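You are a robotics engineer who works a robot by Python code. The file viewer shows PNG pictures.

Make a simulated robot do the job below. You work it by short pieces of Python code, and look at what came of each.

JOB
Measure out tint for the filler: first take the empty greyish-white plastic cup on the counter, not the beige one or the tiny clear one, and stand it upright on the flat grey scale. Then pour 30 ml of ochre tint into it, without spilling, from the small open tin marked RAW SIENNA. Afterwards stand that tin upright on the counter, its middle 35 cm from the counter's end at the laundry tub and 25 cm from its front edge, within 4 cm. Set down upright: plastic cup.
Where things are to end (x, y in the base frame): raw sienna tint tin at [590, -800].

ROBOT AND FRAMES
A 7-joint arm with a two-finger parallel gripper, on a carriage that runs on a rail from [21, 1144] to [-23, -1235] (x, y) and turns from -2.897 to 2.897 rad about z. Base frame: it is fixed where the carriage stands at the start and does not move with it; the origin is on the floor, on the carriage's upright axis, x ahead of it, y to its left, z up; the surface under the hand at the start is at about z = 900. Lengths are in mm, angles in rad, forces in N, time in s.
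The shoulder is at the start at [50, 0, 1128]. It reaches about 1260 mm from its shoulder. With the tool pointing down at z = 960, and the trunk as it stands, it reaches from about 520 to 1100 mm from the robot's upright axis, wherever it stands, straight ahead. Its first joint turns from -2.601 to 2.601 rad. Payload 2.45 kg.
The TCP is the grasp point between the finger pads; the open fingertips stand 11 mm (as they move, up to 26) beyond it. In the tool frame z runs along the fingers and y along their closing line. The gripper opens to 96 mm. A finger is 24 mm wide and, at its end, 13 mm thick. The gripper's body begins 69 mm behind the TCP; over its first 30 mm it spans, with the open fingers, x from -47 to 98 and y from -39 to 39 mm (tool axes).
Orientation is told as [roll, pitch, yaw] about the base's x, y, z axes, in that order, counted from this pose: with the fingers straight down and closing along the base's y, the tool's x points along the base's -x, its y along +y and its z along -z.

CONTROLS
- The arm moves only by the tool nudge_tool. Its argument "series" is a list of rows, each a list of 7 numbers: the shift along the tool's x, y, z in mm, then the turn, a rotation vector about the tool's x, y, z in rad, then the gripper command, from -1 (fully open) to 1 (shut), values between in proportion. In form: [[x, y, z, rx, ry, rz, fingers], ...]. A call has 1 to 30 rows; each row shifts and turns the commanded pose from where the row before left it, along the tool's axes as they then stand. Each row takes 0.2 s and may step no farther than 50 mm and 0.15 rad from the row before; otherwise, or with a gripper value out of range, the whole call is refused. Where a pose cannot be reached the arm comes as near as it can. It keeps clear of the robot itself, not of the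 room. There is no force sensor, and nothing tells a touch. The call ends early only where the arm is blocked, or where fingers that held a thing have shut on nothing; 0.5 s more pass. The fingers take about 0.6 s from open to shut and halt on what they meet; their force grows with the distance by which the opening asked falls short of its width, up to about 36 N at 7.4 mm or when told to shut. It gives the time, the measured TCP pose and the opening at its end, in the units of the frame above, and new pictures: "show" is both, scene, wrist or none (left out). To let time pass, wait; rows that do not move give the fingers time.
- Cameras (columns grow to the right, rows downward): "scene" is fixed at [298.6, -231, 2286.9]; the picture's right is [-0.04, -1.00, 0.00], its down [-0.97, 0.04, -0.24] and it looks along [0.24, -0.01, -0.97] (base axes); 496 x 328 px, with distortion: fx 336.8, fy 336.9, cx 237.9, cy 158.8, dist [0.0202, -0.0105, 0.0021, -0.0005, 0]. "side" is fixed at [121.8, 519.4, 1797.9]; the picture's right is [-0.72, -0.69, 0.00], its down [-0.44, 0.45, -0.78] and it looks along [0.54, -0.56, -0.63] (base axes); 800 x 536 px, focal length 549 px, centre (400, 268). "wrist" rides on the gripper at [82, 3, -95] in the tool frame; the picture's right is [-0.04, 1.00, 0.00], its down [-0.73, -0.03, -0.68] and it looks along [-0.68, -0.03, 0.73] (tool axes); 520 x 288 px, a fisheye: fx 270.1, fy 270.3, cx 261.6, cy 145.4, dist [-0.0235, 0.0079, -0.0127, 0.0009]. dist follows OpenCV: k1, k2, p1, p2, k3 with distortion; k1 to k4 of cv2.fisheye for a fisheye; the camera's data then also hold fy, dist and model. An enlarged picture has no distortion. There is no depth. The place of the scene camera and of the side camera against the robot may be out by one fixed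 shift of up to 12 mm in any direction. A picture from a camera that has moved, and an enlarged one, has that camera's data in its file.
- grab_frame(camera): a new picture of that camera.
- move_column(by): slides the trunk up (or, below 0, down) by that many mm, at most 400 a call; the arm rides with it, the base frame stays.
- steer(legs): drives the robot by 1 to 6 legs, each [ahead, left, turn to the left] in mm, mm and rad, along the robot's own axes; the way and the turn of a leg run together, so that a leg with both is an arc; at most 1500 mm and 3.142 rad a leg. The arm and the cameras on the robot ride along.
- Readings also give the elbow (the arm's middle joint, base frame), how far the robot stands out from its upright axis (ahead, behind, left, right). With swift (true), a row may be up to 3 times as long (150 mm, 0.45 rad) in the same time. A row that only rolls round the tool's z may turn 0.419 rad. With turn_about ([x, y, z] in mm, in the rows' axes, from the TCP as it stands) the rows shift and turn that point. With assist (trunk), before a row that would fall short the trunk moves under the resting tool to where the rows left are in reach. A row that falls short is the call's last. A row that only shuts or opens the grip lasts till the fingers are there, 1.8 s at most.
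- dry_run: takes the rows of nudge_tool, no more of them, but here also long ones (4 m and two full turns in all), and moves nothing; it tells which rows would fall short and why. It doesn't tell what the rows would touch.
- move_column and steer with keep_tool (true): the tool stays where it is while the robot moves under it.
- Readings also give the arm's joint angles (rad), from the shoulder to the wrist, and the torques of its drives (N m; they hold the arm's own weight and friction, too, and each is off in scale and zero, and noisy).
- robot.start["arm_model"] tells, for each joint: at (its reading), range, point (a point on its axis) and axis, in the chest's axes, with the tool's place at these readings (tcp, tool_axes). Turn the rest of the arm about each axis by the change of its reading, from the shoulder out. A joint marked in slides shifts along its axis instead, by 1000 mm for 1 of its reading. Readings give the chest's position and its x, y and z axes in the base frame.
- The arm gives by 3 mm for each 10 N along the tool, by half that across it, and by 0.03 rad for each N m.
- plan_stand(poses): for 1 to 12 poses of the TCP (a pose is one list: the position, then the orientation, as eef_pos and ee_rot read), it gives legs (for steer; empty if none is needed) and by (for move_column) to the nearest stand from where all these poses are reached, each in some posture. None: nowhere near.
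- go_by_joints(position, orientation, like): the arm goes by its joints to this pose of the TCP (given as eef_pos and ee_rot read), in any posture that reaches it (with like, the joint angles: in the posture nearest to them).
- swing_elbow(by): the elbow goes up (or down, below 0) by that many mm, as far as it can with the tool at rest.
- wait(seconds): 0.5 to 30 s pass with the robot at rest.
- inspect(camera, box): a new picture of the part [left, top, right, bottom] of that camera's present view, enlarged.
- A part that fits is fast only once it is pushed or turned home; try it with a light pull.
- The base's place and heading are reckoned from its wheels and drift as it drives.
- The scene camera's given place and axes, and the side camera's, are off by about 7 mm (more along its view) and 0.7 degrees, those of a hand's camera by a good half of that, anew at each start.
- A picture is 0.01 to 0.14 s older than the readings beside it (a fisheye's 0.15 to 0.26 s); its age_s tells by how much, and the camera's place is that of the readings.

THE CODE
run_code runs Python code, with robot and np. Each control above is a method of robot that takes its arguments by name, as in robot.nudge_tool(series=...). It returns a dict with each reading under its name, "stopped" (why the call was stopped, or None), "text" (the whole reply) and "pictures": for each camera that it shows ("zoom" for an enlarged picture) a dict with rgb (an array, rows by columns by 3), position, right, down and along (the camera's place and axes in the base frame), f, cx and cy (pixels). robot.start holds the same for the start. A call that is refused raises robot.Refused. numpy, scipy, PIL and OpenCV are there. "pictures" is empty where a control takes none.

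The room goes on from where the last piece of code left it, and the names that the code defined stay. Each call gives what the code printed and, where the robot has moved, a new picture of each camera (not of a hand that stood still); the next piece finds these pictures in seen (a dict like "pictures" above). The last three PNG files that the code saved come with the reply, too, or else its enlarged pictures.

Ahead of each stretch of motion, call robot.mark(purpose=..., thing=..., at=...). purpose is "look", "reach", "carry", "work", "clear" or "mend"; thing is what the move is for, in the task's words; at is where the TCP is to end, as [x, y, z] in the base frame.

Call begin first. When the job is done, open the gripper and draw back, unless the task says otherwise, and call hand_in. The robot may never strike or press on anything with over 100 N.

Request:
begin()

```text
The code runs in /workdir/runs/start0.
time: 0.0
eef_pos: [877.7, -254.9, 1137.8]
ee_rot: [-0.002, 0.001, 0.001]
finger_gap: 95.9
joint angles: [0.298, 1.827, 0.218, 0.218, 0.0, -1.827, -0.298]
joint torques: [0.55, 29.15, 12.01, 7.17, 0.15, 0.21, 0.16]
elbow: [786.1, -226.3, 1331.4]
trunk travel left (down, up): [-633.0, 77.0]
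robot x, y, heading: [0.7, 0.7, -0.002]
stands out: [924.0, 267.0, 1356.0, 1448.0]
chest position: [0.6, -0.3, 1128.3]
chest axes: [[1.0, 0.0, 0.0], [0.0, 1.0, 0.0], [0.0, 0.0, 1.0]]
at 0 s; pictures: scene, wrist, side
```

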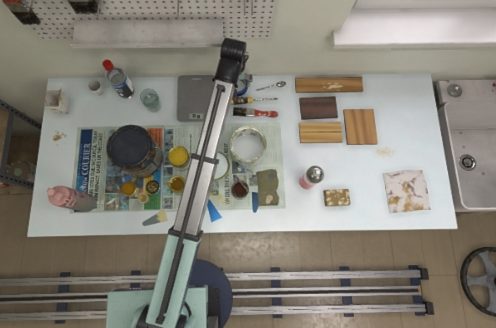

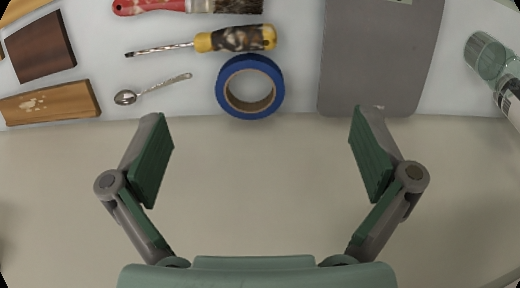

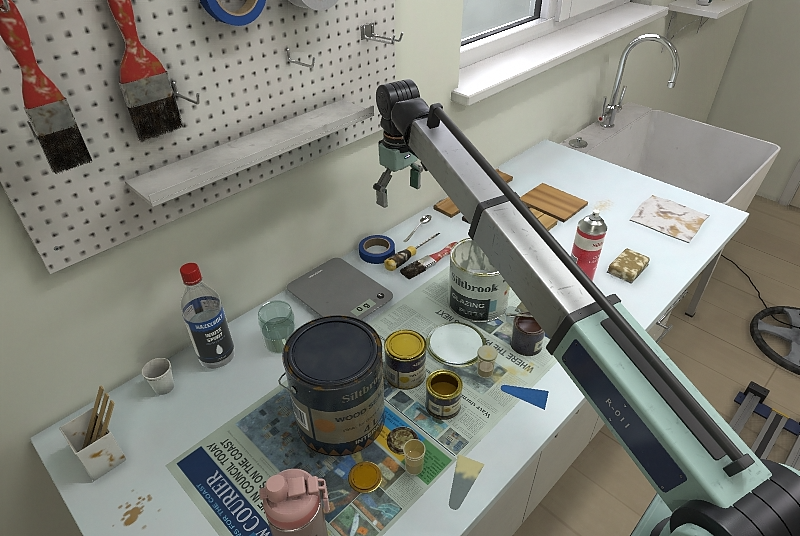

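```python
import json
s=robot.start
print({k:v for k,v in s.items() if k not in('pictures','text')})
for k,p in s['pictures'].items():
    print(k,{a:b for a,b in p.items() if a!='rgb'})
r1=robot.inspect(camera='side',box=[360,300,560,500])
r2=robot.inspect(camera='side',box=[100,240,420,420])
r3=robot.inspect(camera='scene',box=[70,50,290,240])
```

```text
{'stopped': None, 'time': 0.0, 'eef_pos': [877.7, -254.9, 1137.8], 'ee_rot': [-0.002, 0.001, 0.001], 'finger_gap': 95.9, 'joint angles': [0.298, 1.827, 0.218, 0.218, 0.0, -1.827, -0.298], 'joint torques': [0.55, 29.15, 12.01, 7.17, 0.15, 0.21, 0.16], 'elbow': [786.1, -226.3, 1331.4], 'trunk travel left (down, up)': [-633.0, 77.0], 'robot x, y, heading': [0.7, 0.7, -0.002], 'stands out': [924.0, 267.0, 1356.0, 1448.0], 'chest position': [0.6, -0.3, 1128.3], 'chest axes': [[1.0, 0.0, 0.0], [0.0, 1.0, 0.0], [0.0, 0.0, 1.0]], 'arm_model': {'at': [0.29845, 1.82788, 0.21747, 0.21747, 0.0, -1.82806, -0.29845], 'range': [[-2.56563, 2.56563], [0.66323, 2.40855], [0.0, 0.29671], [0.0, 0.29671], [-2.86234, 2.86234], [-2.00713, 2.00713], [-3.00197, 3.00197]], 'point': [[50.0, 0.0, -130.0], [50.0, 0.0, 0.0], [565.2, -158.5, 141.8], [784.7, -226.0, 202.2], [784.7, -226.0, 202.2], [877.1, -254.4, 227.6], [877.1, -254.4, 162.6]], 'axis': [[0.0, 0.0, -1.0], [-0.294, -0.9558, 0.0], [0.9244, -0.2843, 0.2543], [0.9244, -0.2843, 0.2543], [0.9244, -0.2843, 0.2543], [-0.294, -0.9558, 0.0], [-0.0001, 0.0, -1.0]], 'slides': [False, False, True, True, False, False, False], 'tcp': [877.1, -254.4, 11.0], 'tool_axes': [[-1.0, 0.0, 0.0001], [0.0, 1.0, 0.0], [-0.0001, 0.0, -1.0]]}}
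scene {'position': array([ 298.6, -231. , 2286.9]), 'right': array([-0.0409, -0.9992,  0.    ]), 'down': array([-0.9706,  0.0397, -0.2375]), 'along': array([ 0.2373, -0.0097, -0.9714]), 'f': 336.8, 'cx': 237.9, 'cy': 158.8, 'fy': 336.9, 'dist': array([ 0.0202, -0.0105,  0.0021, -0.0005,  0.    ]), 'model': 'radial', 'age_s': 0.066}
wrist {'position': array([ 793.9, -250.3, 1233.7]), 'right': array([ 4.040e-02,  9.992e-01, -8.000e-04]), 'down': array([ 0.7338, -0.0291,  0.6787]), 'along': array([ 0.6781, -0.028 , -0.7344]), 'f': 270.1, 'cx': 261.6, 'cy': 145.4, 'fy': 270.3, 'dist': array([-0.0235,  0.0079, -0.0127,  0.0009]), 'model': 'fisheye', 'age_s': 0.228}
side {'position': array([ 121.8,  519.4, 1797.9]), 'right': array([-0.7199, -0.6941,  0.    ]), 'down': array([-0.4372,  0.4534, -0.7767]), 'along': array([ 0.5391, -0.5591, -0.6299]), 'f': 549.0, 'cx': 400.0, 'cy': 268.0, 'age_s': 0.065}
at 0 s; pictures: 002_zoom.png, 003_zoom.png, 004_zoom.png
```

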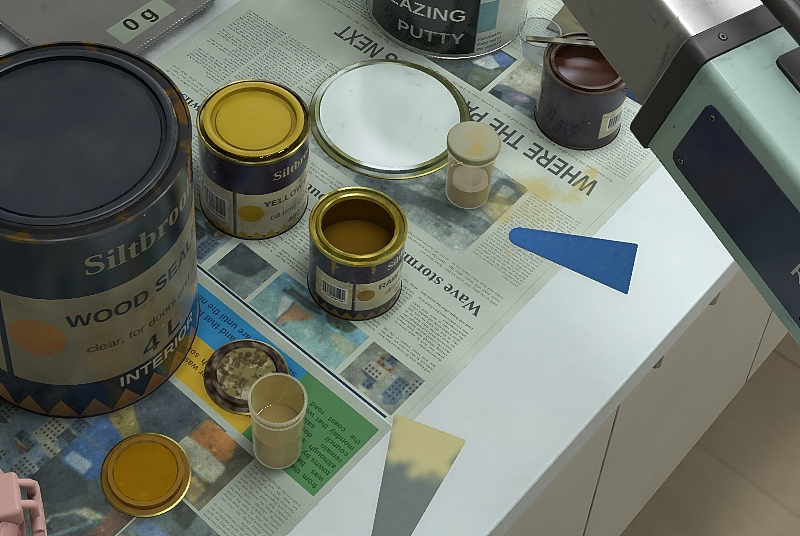

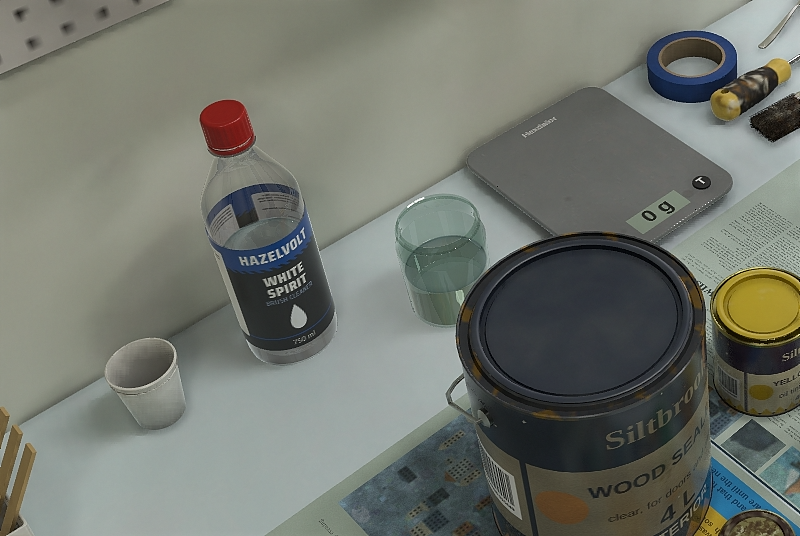

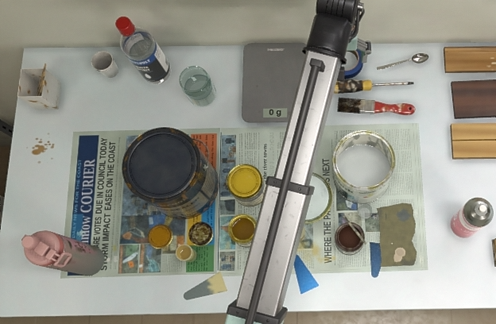

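```python
from PIL import Image
import cv2
Z={}
def zoom(name,cam,box):
    r=robot.inspect(camera=cam,box=box); p=r['pictures']['zoom']; Z[name]=p
    print(name,p['rgb'].shape,{a:b for a,b in p.items() if a!='rgb'})
    return p
zoom('cup_side','side',[110,345,210,412])
zoom('tin_side','side',[395,360,495,427])
zoom('scale_side','side',[275,245,405,332])
```

```text
cup_side (536, 800, 3) {'position': array([ 121.8,  519.4, 1797.9]), 'right': array([-0.7199, -0.6941,  0.    ]), 'down': array([-0.4372,  0.4534, -0.7767]), 'along': array([ 0.5391, -0.5591, -0.6299]), 'f': 4391.9, 'cx': 2320.0, 'cy': -616.0, 'age_s': 0.065}
tin_side (536, 800, 3) {'position': array([ 121.8,  519.4, 1797.9]), 'right': array([-0.7199, -0.6941,  0.    ]), 'down': array([-0.4372,  0.4534, -0.7767]), 'along': array([ 0.5391, -0.5591, -0.6299]), 'f': 4391.9, 'cx': 40.0, 'cy': -736.0, 'age_s': 0.065}
scale_side (536, 800, 3) {'position': array([ 121.8,  519.4, 1797.9]), 'right': array([-0.7199, -0.6941,  0.    ]), 'down': array([-0.4372,  0.4534, -0.7767]), 'along': array([ 0.5391, -0.5591, -0.6299]), 'f': 3378.4, 'cx': 769.2, 'cy': 141.8, 'age_s': 0.065}
at 0 s; pictures: 005_zoom.png, 006_zoom.png, 007_zoom.png
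```

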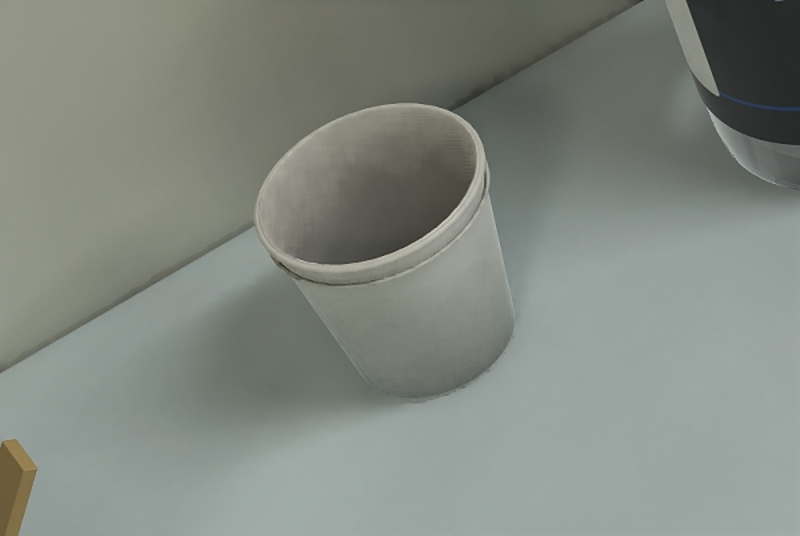

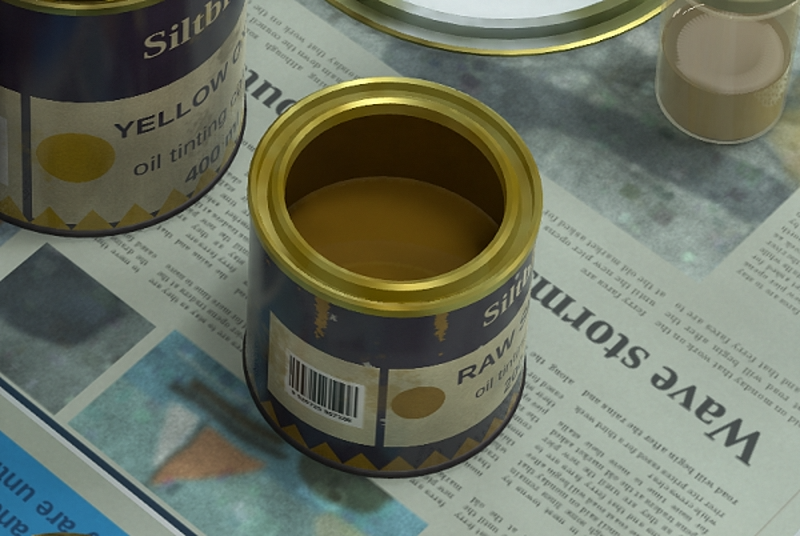

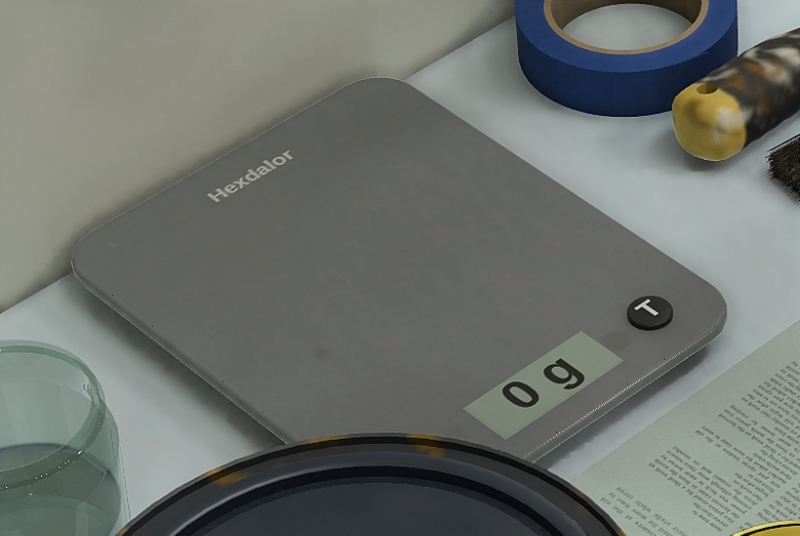

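```python
zoom('cup_scene','scene',[66,66,126,106])
zoom('tin_scene','scene',[147,165,207,205])
zoom('scale_scene','scene',[155,68,245,128])
```

```text
cup_scene (324, 496, 3) {'position': array([ 298.6, -231. , 2286.9]), 'right': array([-0.0409, -0.9992,  0.    ]), 'down': array([-0.9706,  0.0397, -0.2375]), 'along': array([ 0.2373, -0.0097, -0.9714]), 'f': 2734.8, 'cx': 1395.5, 'cy': 752.2, 'age_s': 0.066}
tin_scene (324, 496, 3) {'position': array([ 298.6, -231. , 2286.9]), 'right': array([-0.0409, -0.9992,  0.    ]), 'down': array([-0.9706,  0.0397, -0.2375]), 'along': array([ 0.2373, -0.0097, -0.9714]), 'f': 2729.2, 'cx': 740.4, 'cy': -49.8, 'age_s': 0.066}
scale_scene (324, 496, 3) {'position': array([ 298.6, -231. , 2286.9]), 'right': array([-0.0409, -0.9992,  0.    ]), 'down': array([-0.9706,  0.0397, -0.2375]), 'along': array([ 0.2373, -0.0097, -0.9714]), 'f': 1820.7, 'cx': 452.4, 'cy': 490.8, 'age_s': 0.066}
at 0 s; pictures: 008_zoom.png, 009_zoom.png, 010_zoom.png
```

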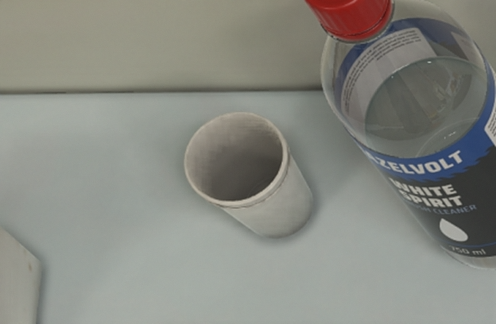

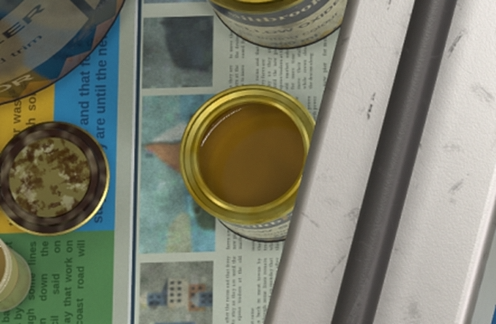

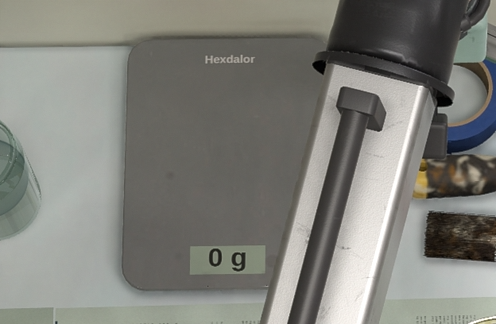

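```python
from scipy.spatial.transform import Rotation as Rot
from scipy.optimize import least_squares
def ray(p,u,v):
    fy=p.get('fy',p['f'])
    K=np.array([[p['f'],0,p['cx']],[0,fy,p['cy']],[0,0,1.]])
    m=p.get('model')
    pt=np.array([[[u,v]]],float)
    if m=='fisheye': x,y=cv2.fisheye.undistortPoints(pt,K,np.array(p['dist']))[0,0]
    elif m=='radial': x,y=cv2.undistortPoints(pt,K,np.array(p['dist']))[0,0]
    else: x,y=(u-p['cx'])/p['f'],(v-p['cy'])/fy
    d=x*np.array(p['right'])+y*np.array(p['down'])+np.array(p['along'])
    return np.array(p['position'],float),d/np.linalg.norm(d)
def onz(p,u,v,z):
    o,d=ray(p,u,v); return o+d*(z-o[2])/d[2]
def proj(p,P):
    P=np.atleast_2d(np.array(P,float))-p['position']
    c=np.stack([P@p['right'],P@p['down'],P@p['along']],1)
    fy=p.get('fy',p['f']); K=np.array([[p['f'],0,p['cx']],[0,fy,p['cy']],[0,0,1.]])
    m=p.get('model')
    if m=='fisheye': return cv2.fisheye.projectPoints(c[None],np.zeros(3),np.zeros(3),K,np.array(p['dist']))[0][0]
    if m=='radial': return cv2.projectPoints(c,np.zeros(3),np.zeros(3),K,np.array(p['dist']))[0][:,0]
    return np.stack([p['f']*c[:,0]/c[:,2]+p['cx'],fy*c[:,1]/c[:,2]+p['cy']],1)
def tri(*obs):
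    A=np.zeros((3,3));b=np.zeros(3);R=[]
    for p,u,v in obs:
        o,d=ray(p,u,v);M=np.eye(3)-np.outer(d,d);A+=M;b+=M@o;R.append((o,M))
    X=np.linalg.solve(A,b)
    return X.round(1),[round(float(np.linalg.norm(M@(X-o))),1) for o,M in R]
np.set_printoptions(suppress=True,precision=3,linewidth=160)
print('cup rim',tri((Z['cup_side'],370,188),(Z['cup_scene'],236,158)))
print('tin rim',tri((Z['tin_side'],395,193),(Z['tin_scene'],249.5,153)))
print('display',tri((Z['scale_side'],543,385),(Z['scale_scene'],227.5,260)))
print('dot',tri((Z['scale_side'],321,353),(Z['scale_scene'],171,176)))
print('hex',tri((Z['scale_side'],251,176),(Z['scale_scene'],230,59)))
S=s['pictures']['scene'];D=s['pictures']['side']
print('corner BL',tri((S,48,78.5),(D,31,437)))
print('corner FR',tri((S,457,229),(D,749,213)))
print('corner BR',tri((S,430,72.5),(D,546,140)))
for uv in [(48,78.5),(28,237),(457,229),(430,72.5)]: print(onz(S,*uv,900))
zoom('c1','scene',[400,170,496,250]);zoom('c2','side',[670,170,790,250]);zoom('c3','scene',[280,60,470,240])
```

```text
cup rim (array([957.1, 342.7, 976.1]), [5.3, 5.3])
tin rim (array([520.2,  -6.3, 992.5]), [4.4, 4.4])
display (array([816.8, -77.4, 944.5]), [3.0, 3.0])
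dot (array([890.5, -33.2, 942.6]), [2.7, 2.7])
hex (array([990.1, -81.1, 942.6]), [2.6, 2.6])
corner BL (array([1025.4,  570.4,  921.7]), [6.4, 6.4])
corner FR (array([  312.9, -1075. ,   956.2]), [0.1, 0.1])
corner BR (array([  979.3, -1097.8,   943.5]), [1.4, 1.4])
[1042.932  588.96   900.   ]
[352.712 602.794 900.   ]
[  313.587 -1110.558   900.   ]
[ 1002.741 -1125.51    900.   ]
c1 (324, 496, 3) {'position': array([ 298.6, -231. , 2286.9]), 'right': array([-0.041, -0.999,  0.   ]), 'down': array([-0.971,  0.04 , -0.237]), 'along': array([ 0.237, -0.01 , -0.971]), 'f': 1368.8, 'cx': -554.8, 'cy': -43.6, 'age_s': 0.066}
c2 (536, 800, 3) {'position': array([ 121.8,  519.4, 1797.9]), 'right': array([-0.72 , -0.694,  0.   ]), 'down': array([-0.437,  0.453, -0.777]), 'along': array([ 0.539, -0.559, -0.63 ]), 'f': 3659.9, 'cx': -1800.0, 'cy': 654.7, 'age_s': 0.065}
c3 (324, 496, 3) {'position': array([ 298.6, -231. , 2286.9]), 'right': array([-0.041, -0.999,  0.   ]), 'down': array([-0.971,  0.04 , -0.237]), 'along': array([ 0.237, -0.01 , -0.971]), 'f': 607.8, 'cx': 29.4, 'cy': 178.1, 'age_s': 0.066}
at 0 s; pictures: 011_zoom.png, 012_zoom.png, 013_zoom.png
```

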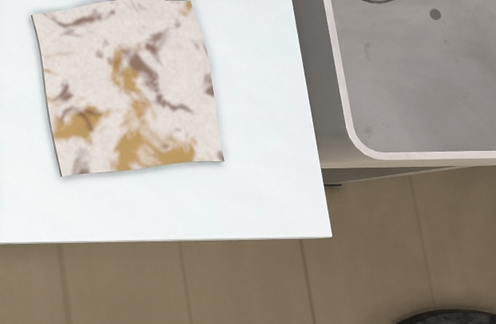

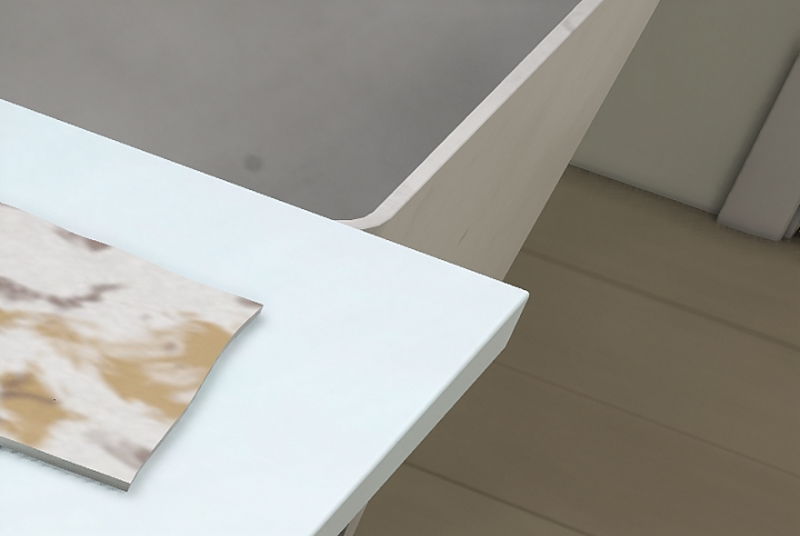

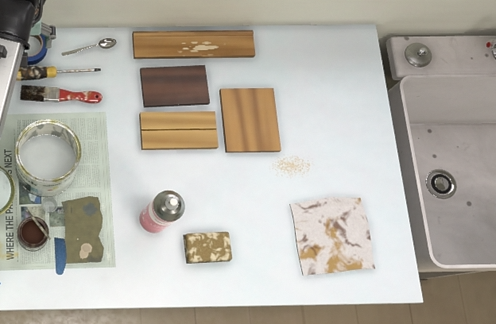

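```python
def tiles(cam,x0,y0,x1,y1,w,h):
    out=[]
    for y in np.arange(y0,y1-1,h*0.9):
        for x in np.arange(x0,x1-1,w*0.9):
            W,H={'scene':(496,328),'side':(800,536),'wrist':(520,288)}[cam]
            xx=min(x,W-w);yy=min(y,H-h)
            out.append(robot.inspect(camera=cam,box=[int(xx),int(yy),int(xx+w),int(yy+h)])['pictures']['zoom'])
    return out
def ortho(ps,z,xr=(280,1080),yr=(-1200,650),res=1.0):
    xs=np.arange(xr[1],xr[0],-res);ys=np.arange(yr[1],yr[0],-res)
    X,Y=np.meshgrid(xs,ys,indexing='ij');P=np.stack([X,Y,np.full_like(X,z)],-1).reshape(-1,3)
    out=np.zeros(X.shape+(3,),np.uint8)
    for p in ps:
        uv=proj(p,P).reshape(X.shape+(2,)).astype(np.float32)
        h,w=p['rgb'].shape[:2]
        m=(uv[...,0]>1)&(uv[...,0]<w-2)&(uv[...,1]>1)&(uv[...,1]<h-2)
        im=cv2.remap(np.ascontiguousarray(p['rgb']).astype(np.uint8),uv[...,0]-.5,uv[...,1]-.5,cv2.INTER_AREA)
        out[m]=im[m]
    return out
T_scene=tiles('scene',20,55,470,245,124,82)
T_side=tiles('side',20,130,780,536,200,134)
T_wrist=tiles('wrist',0,0,520,130,173,96)
print(len(T_scene),len(T_side),len(T_wrist))
Os=ortho(T_scene,900);Od=ortho(T_side,900);Ow=ortho(T_wrist,900)
Image.fromarray(Os).save('os.png');Image.fromarray(Od).save('od.png');Image.fromarray(Ow).save('ow.png')
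print({a:b for a,b in T_wrist[0].items() if a!='rgb'})
```

```text
15 20 8
{'position': array([ 793.9, -250.3, 1233.7]), 'right': array([ 0.04 ,  0.999, -0.001]), 'down': array([ 0.734, -0.029,  0.679]), 'along': array([ 0.678, -0.028, -0.734]), 'f': 266.4, 'cx': 571.1, 'cy': 571.1, 'age_s': 0.228}
at 0 s; pictures: os.png, od.png, ow.png
```

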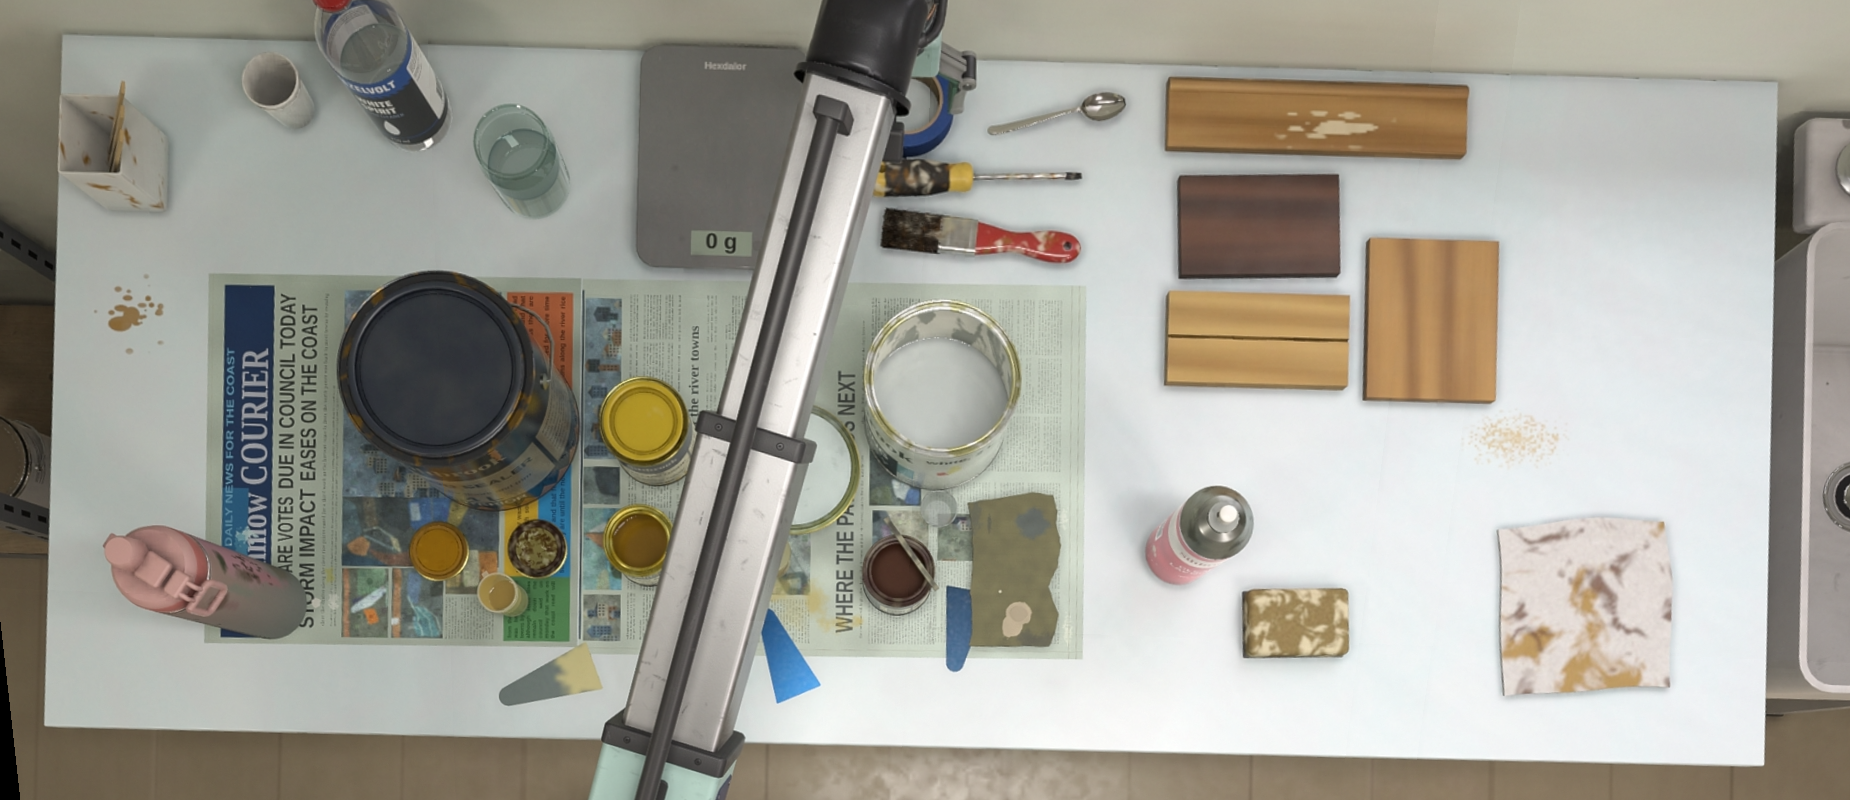

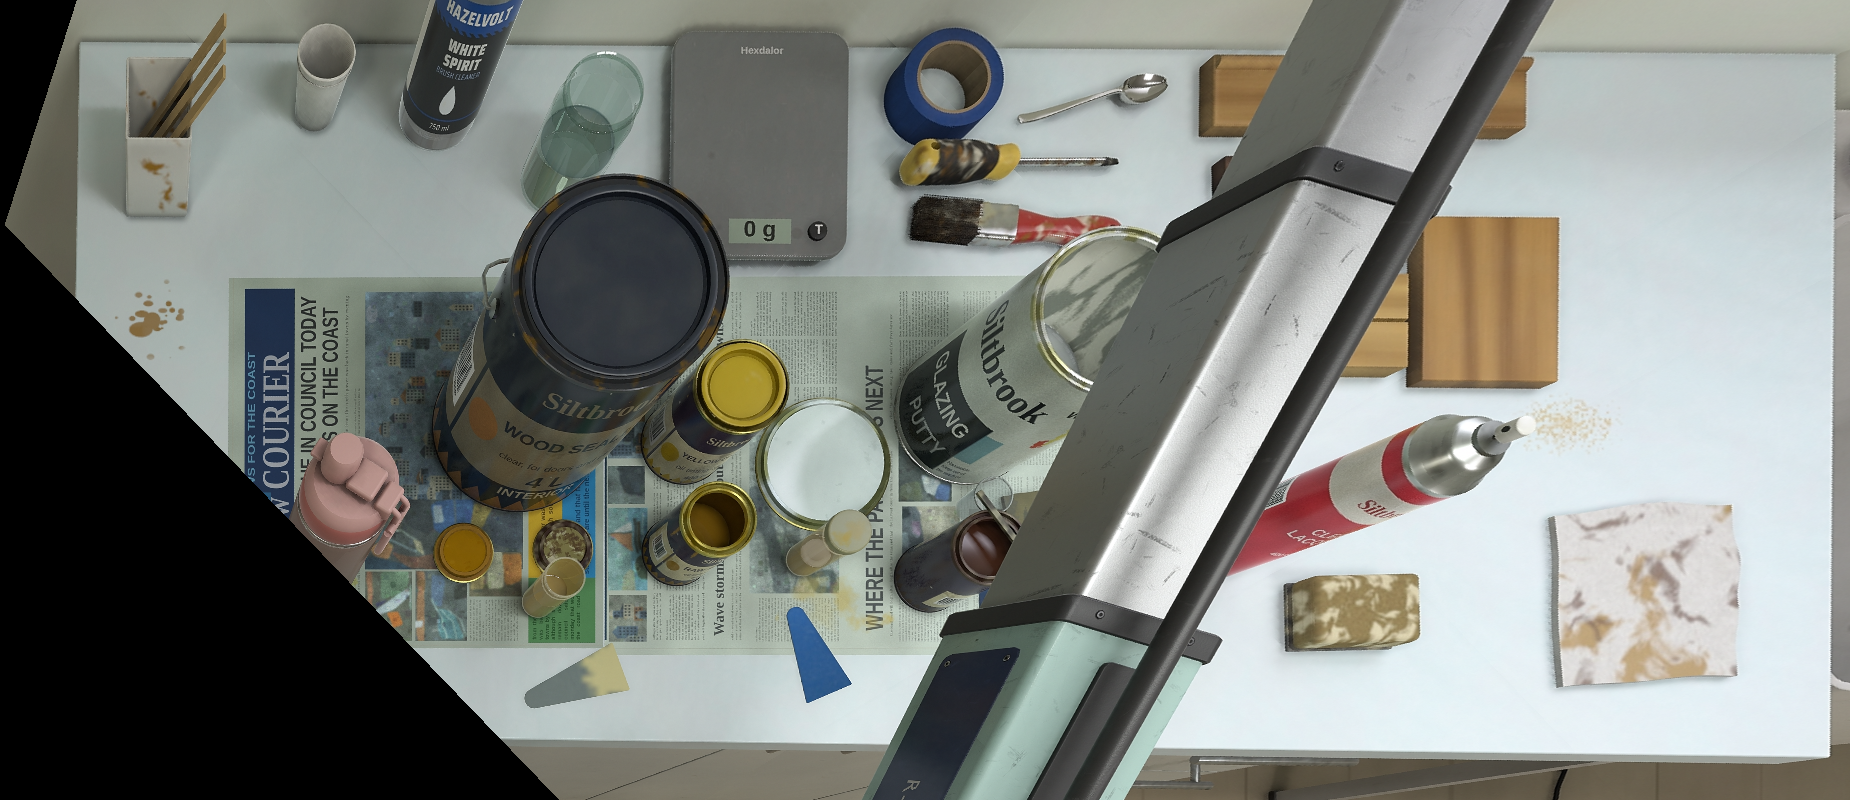

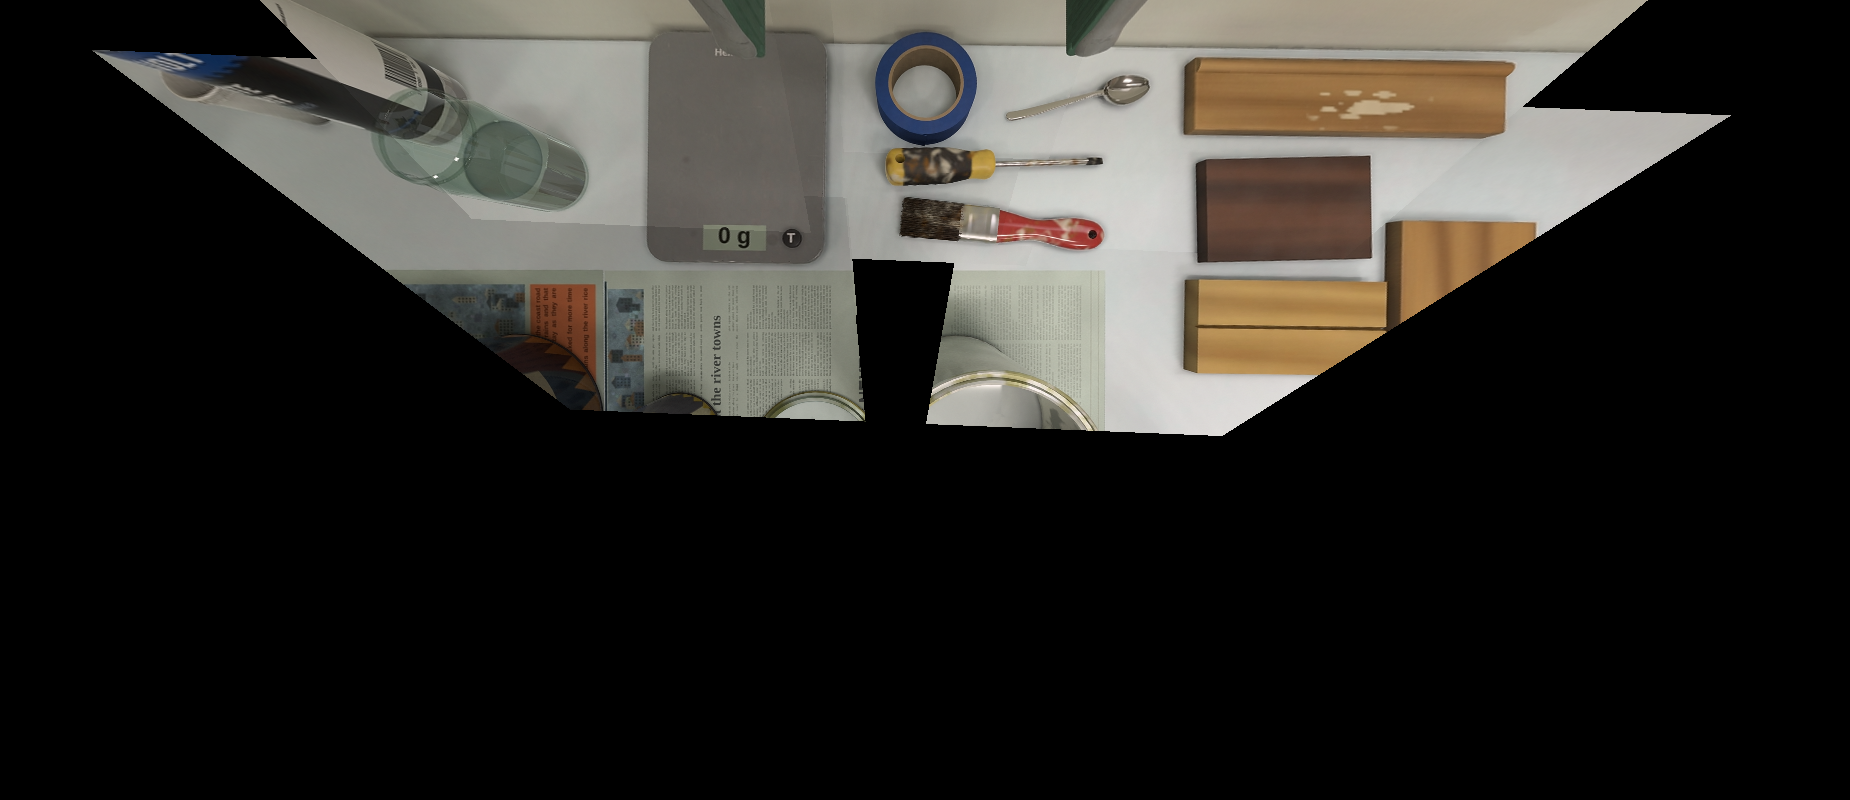

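```python
def o2w(c,r,z=900): return np.array([1080-r,650-c,z],float)
def match(A,B,thr=1.5,maxd=80):
    sift=cv2.SIFT_create(contrastThreshold=0.01)
    cl=cv2.createCLAHE(2,(8,8))
    g=lambda I:cl.apply(cv2.cvtColor(I,cv2.COLOR_RGB2GRAY))
    ka,da=sift.detectAndCompute(g(A),None);kb,db=sift.detectAndCompute(g(B),None)
    pa=np.array([k.pt for k in ka]);pb=np.array([k.pt for k in kb])
    mask=(np.linalg.norm(pa[:,None]-pb[None],axis=2)<maxd).astype(np.uint8)
    ms=cv2.BFMatcher().knnMatch(da,db,k=2,mask=mask)
    good=[m[0] for m in ms if len(m)==2 and m[0].distance<0.7*m[1].distance]
    a=pa[[m.queryIdx for m in good]];b=pb[[m.trainIdx for m in good]]
    H,inl=cv2.findHomography(a,b,cv2.RANSAC,thr,maxIters=10000)
    inl=inl.ravel()>0
    print(len(a),inl.sum());return a,b,inl,H
M_sd=match(Os,Od);M_sw=match(Os,Ow);M_dw=match(Od,Ow)
V=Os.copy()
for (a,b,inl,H),col in((M_sd,(255,0,0)),(M_sw,(0,0,255))):
    for p,i in zip(a,inl): cv2.circle(V,tuple(int(x) for x in p),4 if i else 2,col if i else (0,255,0),-1)
Image.fromarray(V).save('v.png')
p=zoom('g_side','side',[350,130,470,210]);Image.fromarray(p['rgb']).save('g1.png')
p=zoom('g_scene','scene',[205,35,295,95]);Image.fromarray(p['rgb']).resize((992,648)).save('g2.png')
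```

```text
1202 668
269 77
111 31
g_side (536, 800, 3) {'position': array([ 121.8,  519.4, 1797.9]), 'right': array([-0.72 , -0.694,  0.   ]), 'down': array([-0.437,  0.453, -0.777]), 'along': array([ 0.539, -0.559, -0.63 ]), 'f': 3659.9, 'cx': 333.3, 'cy': 921.3, 'age_s': 0.065}
g_scene (324, 496, 3) {'position': array([ 298.6, -231. , 2286.9]), 'right': array([-0.041, -0.999,  0.   ]), 'down': array([-0.971,  0.04 , -0.237]), 'along': array([ 0.237, -0.01 , -0.971]), 'f': 1823.2, 'cx': 182.4, 'cy': 669.6, 'age_s': 0.066}
at 0 s; pictures: v.png, g1.png, g2.png
```

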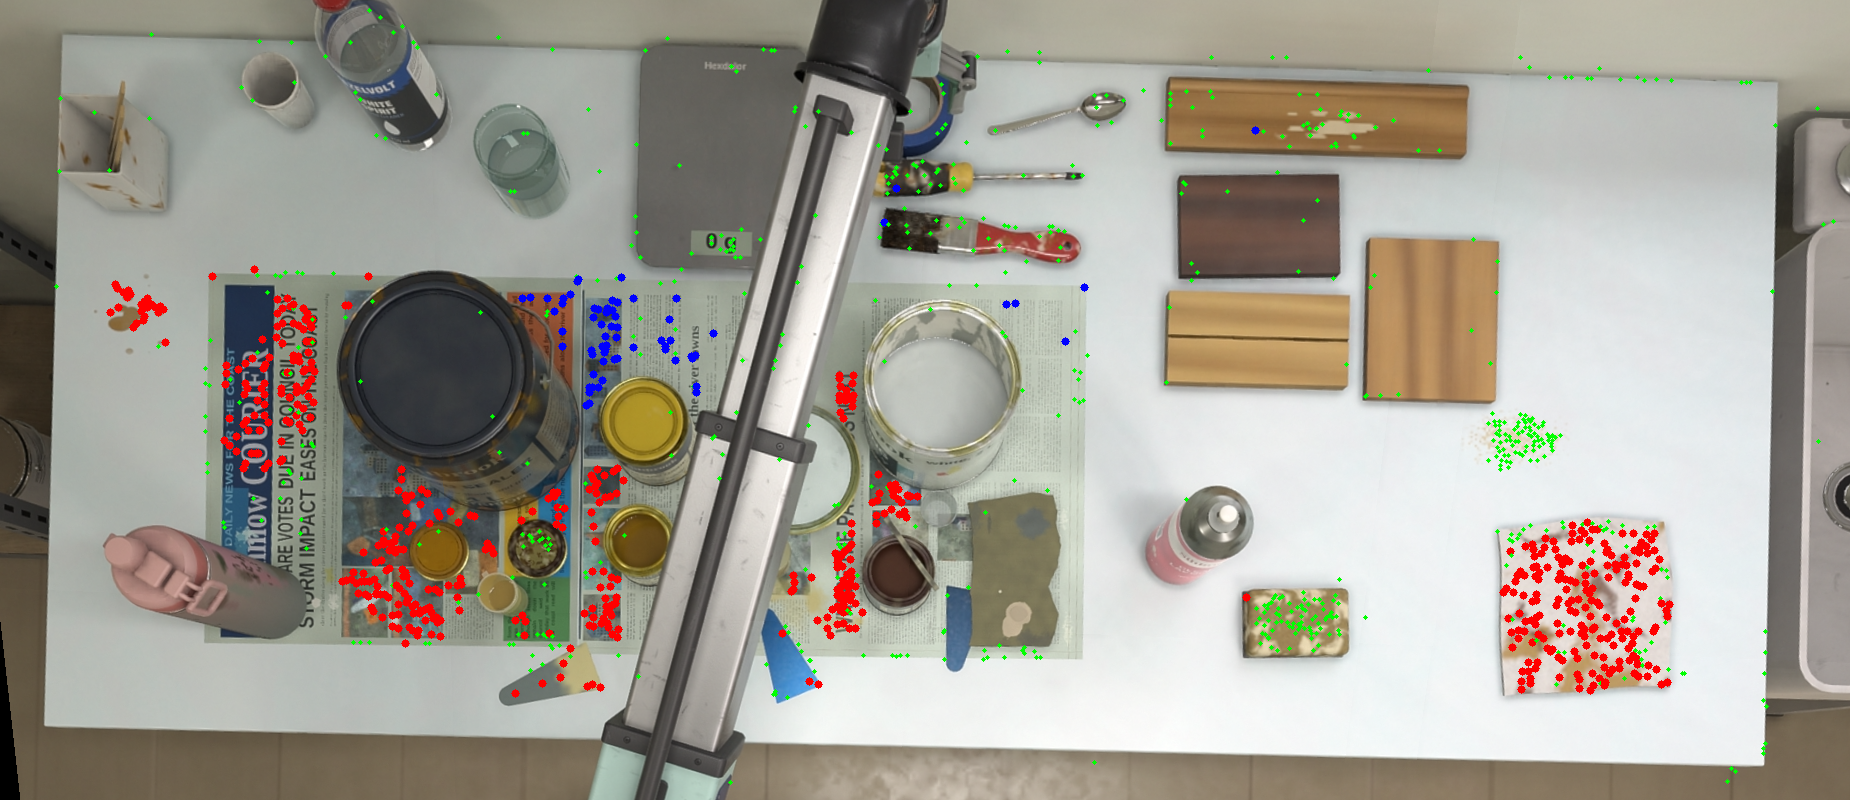

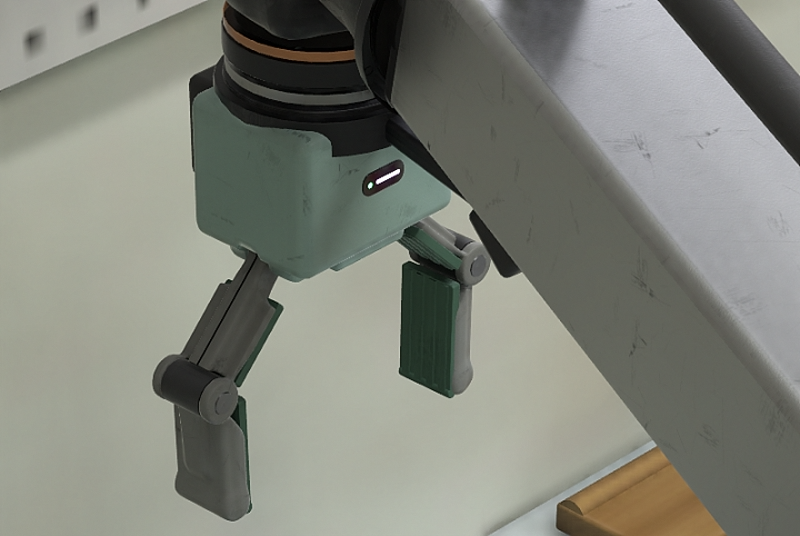

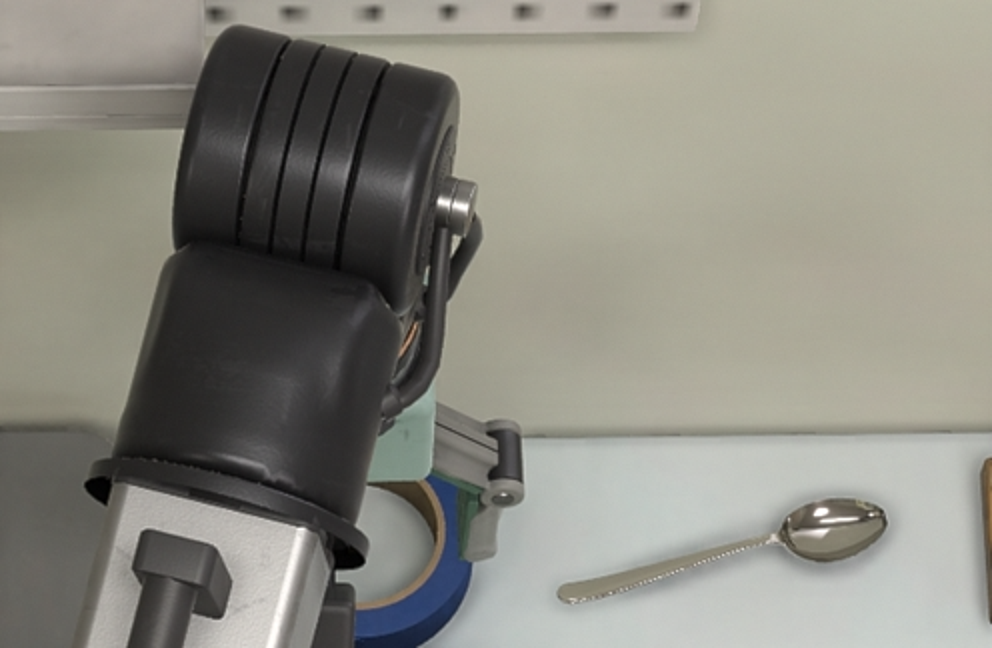

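```python
R0=np.diag([-1.,1,-1])
def Rt(rpy): return Rot.from_euler('xyz',rpy).as_matrix()@R0
def rpy_of(R): return Rot.from_matrix(R@R0.T).as_euler('xyz')
Wp=s['pictures']['wrist']
def odir(p,cr): 
    d=o2w(*cr)-p['position'];return d/np.linalg.norm(d)
# observation: (cam, nominal origin, nominal dir, toolR or None)
Rs=Rt(s['ee_rot']);Ps=np.array(s['eef_pos'])
def ob(cam,p,d,R=None): return (cam,np.array(p['position'],float),d,R)
CI={'scene':0,'side':1,'wrist':2}
def corr(x,o):
    cam,pos,d,R=o;i=CI[cam];t=x[6*i:6*i+3];w=x[6*i+3:6*i+6]
    if cam=='wrist': t=R@t;w=R@w
    else: t=t+x[18:21]
    return pos+t,Rot.from_rotvec(w).apply(d)
def triO(x,obs):
    A=np.zeros((3,3));b=np.zeros(3);L=[]
    for o in obs:
        p,d=corr(x,o);M=np.eye(3)-np.outer(d,d);A+=M;b+=M@p;L.append((p,M))
    X=np.linalg.solve(A,b);return X,np.concatenate([M@(X-p) for p,M in L])
PTS=[]
rng=np.random.default_rng(0)
def addM(M,c1,p1,c2,p2,n,R=None):
    a,b,inl,H=M
    idx=rng.permutation(len(a))[:n]
    for i in idx:
        c,r=a[i]
        flat=(inl[i] and c<1100 and r>262) or (1470<c<1570 and 410<r<470)
        PTS.append(([ob(c1,p1,odir(p1,a[i])),ob(c2,p2,odir(p2,b[i]),R)],flat))
addM(M_sd,'scene',S,'side',D,300);addM(M_sw,'scene',S,'wrist',Wp,200,Rs);addM(M_dw,'side',D,'wrist',Wp,100,Rs)
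for a,b in[((63,35),(80,42)),((1778,82),(1836,54)),((1763,765),(1829,757))]:
    PTS.append(([ob('scene',S,odir(S,a)),ob('side',D,odir(D,b))],True))
def po(cam,p,u,v,R=None): return ob(cam,p,ray(p,u,v)[1],R)
# robot points: (obs, TCP, R, function of x giving tool coords)
RP=[(po('side',Z['g_side'],478,266),Ps,Rs,lambda x:[x[22],-x[23],x[24]]),
    (po('side',Z['g_side'],224,404),Ps,Rs,lambda x:[x[22],x[23],x[24]]),
    (po('scene',Z['g_scene'],253,248.5),Ps,Rs,lambda x:[x[22],-x[23],x[24]]),
    (po('wrist',Wp,107,184,Rs),Ps,Rs,lambda x:[x[22],-x[23],x[24]]),
    (po('wrist',Wp,414,173,Rs),Ps,Rs,lambda x:[x[22],x[23],x[24]]),
    (po('side',Z['g_side'],450,398),Ps,Rs,lambda x:[11,-48,11]),
    (po('side',Z['g_side'],399,373),Ps,Rs,lambda x:[-11,-48,11]),
    (po('side',Z['g_side'],252,510),Ps,Rs,lambda x:[11,48,11])]
def res(x):
    r=[]
    for obs,flat in PTS:
        X,e=triO(x,obs);e=np.append(e/0.7,(X[2]-x[21])/2 if flat else 0)
        n=np.linalg.norm(e);r.append(e*np.sqrt(np.log1p(n*n))/(n+1e-9))
    for o,P,R,f in RP:
        p,d=corr(x,o);X=P+R@np.array(f(x));r.append((np.eye(3)-np.outer(d,d))@(X-p)/1.0)
    sg=np.array([5,5,6,.008,.008,.008]*2+[2.5,2.5,2.5,.005,.005,.005]+[5,5,5])
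    r.append(x[:21]/sg);r.append([(x[21]-900)/5])
    return np.concatenate(r)
x0=np.zeros(25);x0[21]=900;x0[22:]=[14,57,-35]
sol=least_squares(res,x0,x_scale=np.array([1,1,1,.001,.001,.001]*3+[1]*7),max_nfev=25);XC=sol.x
print(XC[:6],XC[6:12],XC[12:18],XC[18:],sol.cost)
print(res(XC)[-22-24:-22].reshape(-1,3))
print(np.sqrt(np.diag(np.linalg.inv(sol.jac.T@sol.jac))))
E=[np.linalg.norm(triO(XC,o)[1]) for o,f in PTS];print(np.percentile(E,[25,50,75,90]))
```

```text
[ 1.224 -2.293  1.482 -0.01  -0.002  0.005] [ 4.494 -3.268 -6.666  0.008 -0.004 -0.002] [ 2.988  0.511 -0.789 -0.002  0.001  0.005] [  5.719  -5.562  -3.598 899.397  12.35   61.522 -35.743] 584.7409834235418
[[-0.091 -0.386  0.41 ]
 [ 0.404  0.37   0.059]
 [-0.832  0.096 -0.427]
 [ 0.103  0.347 -0.257]
 [ 0.415 -0.31   0.214]
 [ 0.586  0.395  0.165]
 [-0.88  -0.315 -0.622]
 [ 0.045 -0.338  0.416]]
[3.454 3.227 4.262 0.001 0.002 0.003 3.572 3.704 3.429 0.001 0.001 0.003 1.058 0.655 0.915 0.001 0.002 0.003 3.697 3.405 3.946 1.485 1.072 0.651 1.023]
[ 0.083  0.247  4.646 23.028]
at 0 s; pictures: none, as the robot has not moved
```

```python
def fix(p,cam,R=None):
    q=dict(p);i=CI[cam];t=XC[6*i:6*i+3];w=XC[6*i+3:6*i+6]
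    if cam=='wrist':
        if R is None:
            R=np.stack([p['right'],p['down'],p['along']],1)@np.stack([Wp['right'],Wp['down'],Wp['along']],1).T@Rs
        t=R@t;w=R@w
    else: t=t+XC[18:21]
    q['position']=p['position']+t
    for k in('right','down','along'): q[k]=Rot.from_rotvec(w).apply(np.array(p[k]))
    return q
F=lambda n:fix(Z[n],'side' if 'side' in n else 'scene' if 'scene' in n else 'wrist')
Sf=fix(S,'scene');Df=fix(D,'side')
print('cup rim',tri((F('cup_side'),370,185),(F('cup_scene'),236,158)))
print('tin rim',tri((F('tin_side'),395,191),(F('tin_scene'),249.5,153)))
print('display',tri((F('scale_side'),543,385),(F('scale_scene'),227.5,260)))
print('dot',tri((F('scale_side'),321,353),(F('scale_scene'),171,176)))
print('hex',tri((F('scale_side'),251,176),(F('scale_scene'),230,59)))
def tO(a,b): X,e=triO(XC,[ob('scene',S,odir(S,a)),ob('side',D,odir(D,b))]);return X.round(1),np.linalg.norm(e).round(1)
for n,a,b in [('BL',(63,35),(80,42)),('BR',(1778,82),(1836,54)),('FR',(1763,765),(1829,757)),('big',(436,367),(626,277)),('yellow',(642,419),(742,386)),('putty',(942,378),(1114,308)),('spray',(1227,513),(1526,425)),('beige',(497,593),(564,578)),('glass',(513,143),(604,93)),('pink',(120,551),(345,447)),('brown',(898,569),(990,546))]: print(n,tO(a,b))
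print('bottle',tri((Sf,107,63),(Df,189,268)))
print('FL',onz(Sf,28,237,900))
for uv in[(60,255),(383,65),(738,305),(650,312)]:print('scale',onz(F('scale_side'),*uv,918))
def circ(c,r,n=60,u=(1,0,0),v=(0,1,0)):
    a=np.linspace(0,2*np.pi,n,endpoint=False);return np.array(c)+r*(np.outer(np.cos(a),u)+np.outer(np.sin(a),v))
def fitcirc(obs,c0,r0,z=None):
    def f(x):
        zz=x[2] if z is None else z
        return [np.linalg.norm(onz(p,u,v,zz)[:2]-x[:2])-x[3] for p,pts in obs for u,v in pts]+[(x[2]-c0[2])*1e-4]
    so=least_squares(f,list(c0)+[r0]);return so.x.round(1),np.abs(so.fun).max().round(2)
print('cup rim',fitcirc([(F('cup_side'),[(254,218),(405,102),(485,160),(330,275),(310,132),(440,238)]),(F('cup_scene'),[(184,162),(239,112),(288,155),(233,205)])],[965,340,960],27))
print('cup base',fitcirc([(F('cup_side'),[(372,385),(418,401),(470,383),(503,352),(515,320)]),(F('cup_scene'),[(255,232),(277,238),(302,227),(313,202)])],[965,340,900],20,z=900))
print('tin rim',fitcirc([(F('tin_side'),[(248,185),(395,76),(542,200),(395,309),(290,108),(500,112)]),(F('tin_scene'),[(181,153),(250,85),(250,219),(201,106),(298,104)])],[520,-10,965],33))
print('tin mouth',fitcirc([(F('tin_side'),[(285,195),(393,112),(504,200),(395,282)]),(F('tin_scene'),[(197,153),(250,102),(250,203),(302,150)])],[520,-10,965],25))
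print('tin base',fitcirc([(F('tin_side'),[(243,360),(290,444),(385,478),(480,448),(523,380)]),(F('tin_scene'),[(262,242),(225,227),(286,239)])],[520,-10,900],33,z=900.5))
zoom('shelf_side','side',[100,60,400,260]);zoom('shelf_scene','scene',[55,0,245,125]);zoom('jar_side','side',[450,300,570,385])
```

```text
cup rim (array([974.4, 334.7, 958.2]), [0.2, 0.2])
tin rim (array([536.5, -19.9, 964.5]), [0.4, 0.4])
display (array([838.3, -91.2, 916.9]), [0.2, 0.2])
dot (array([912.5, -45.9, 916.5]), [0.6, 0.6])
hex (array([1013.8,  -94.4,  916.9]), [0.1, 0.1])
BL (array([1047.4,  566.5,  897.9]), np.float64(0.8))
BR (array([ 1016.9, -1151.1,   899.2]), np.float64(0.1))
FR (array([  329.3, -1139.4,   898.4]), np.float64(0.3))
big (array([ 660.8,  132.9, 1093. ]), np.float64(0.4))
yellow (array([644.4, -26.7, 987.1]), np.float64(1.8))
putty (array([ 673.7, -303.4, 1035. ]), np.float64(2.2))
spray (array([ 539.4, -546.4, 1096.9]), np.float64(0.8))
beige (array([486.3, 116.4, 955.8]), np.float64(0.1))
glass (array([902.1,  95.3, 989.9]), np.float64(1.1))
pink (array([ 490.8,  365.3, 1160.9]), np.float64(0.8))
brown (array([ 510.3, -266.8,  963.8]), np.float64(0.5))
bottle (array([ 971.4,  214.7, 1142.5]), [0.2, 0.2])
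FL [357.596 575.974 900.   ]
scale [1029.748  -11.199  918.   ]
scale [1029.049 -178.086  918.   ]
scale [ 815.724 -172.557  918.   ]
scale [ 837.505 -146.538  918.   ]
cup rim (array([974.4, 334.9, 957.8,  27.1]), np.float64(0.62))
cup base (array([973.9, 335.1, 900. ,  18.8]), np.float64(0.75))
tin rim (array([536.6, -20.1, 965.1,  34. ]), np.float64(1.78))
tin mouth (array([536.9, -19.7, 962.8,  25.4]), np.float64(1.05))
tin base (array([536.2, -19.6, 900. ,  34.1]), np.float64(0.35))
shelf_side (536, 800, 3) {'position': array([ 121.8,  519.4, 1797.9]), 'right': array([-0.72 , -0.694,  0.   ]), 'down': array([-0.437,  0.453, -0.777]), 'along': array([ 0.539, -0.559, -0.63 ]), 'f': 1464.0, 'cx': 800.0, 'cy': 556.0, 'age_s': 0.065}
shelf_scene (324, 496, 3) {'position': array([ 298.6, -231. , 2286.9]), 'right': array([-0.041, -0.999,  0.   ]), 'down': array([-0.971,  0.04 , -0.237]), 'along': array([ 0.237, -0.01 , -0.971]), 'f': 875.3, 'cx': 475.0, 'cy': 412.0, 'age_s': 0.066}
jar_side (536, 800, 3) {'position': array([ 121.8,  519.4, 1797.9]), 'right': array([-0.72 , -0.694,  0.   ]), 'down': array([-0.437,  0.453, -0.777]), 'along': array([ 0.539, -0.559, -0.63 ]), 'f': 3461.8, 'cx': -293.6, 'cy': -201.8, 'age_s': 0.065}
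at 0 s; pictures: 059_zoom.png, 060_zoom.png, 061_zoom.png
```

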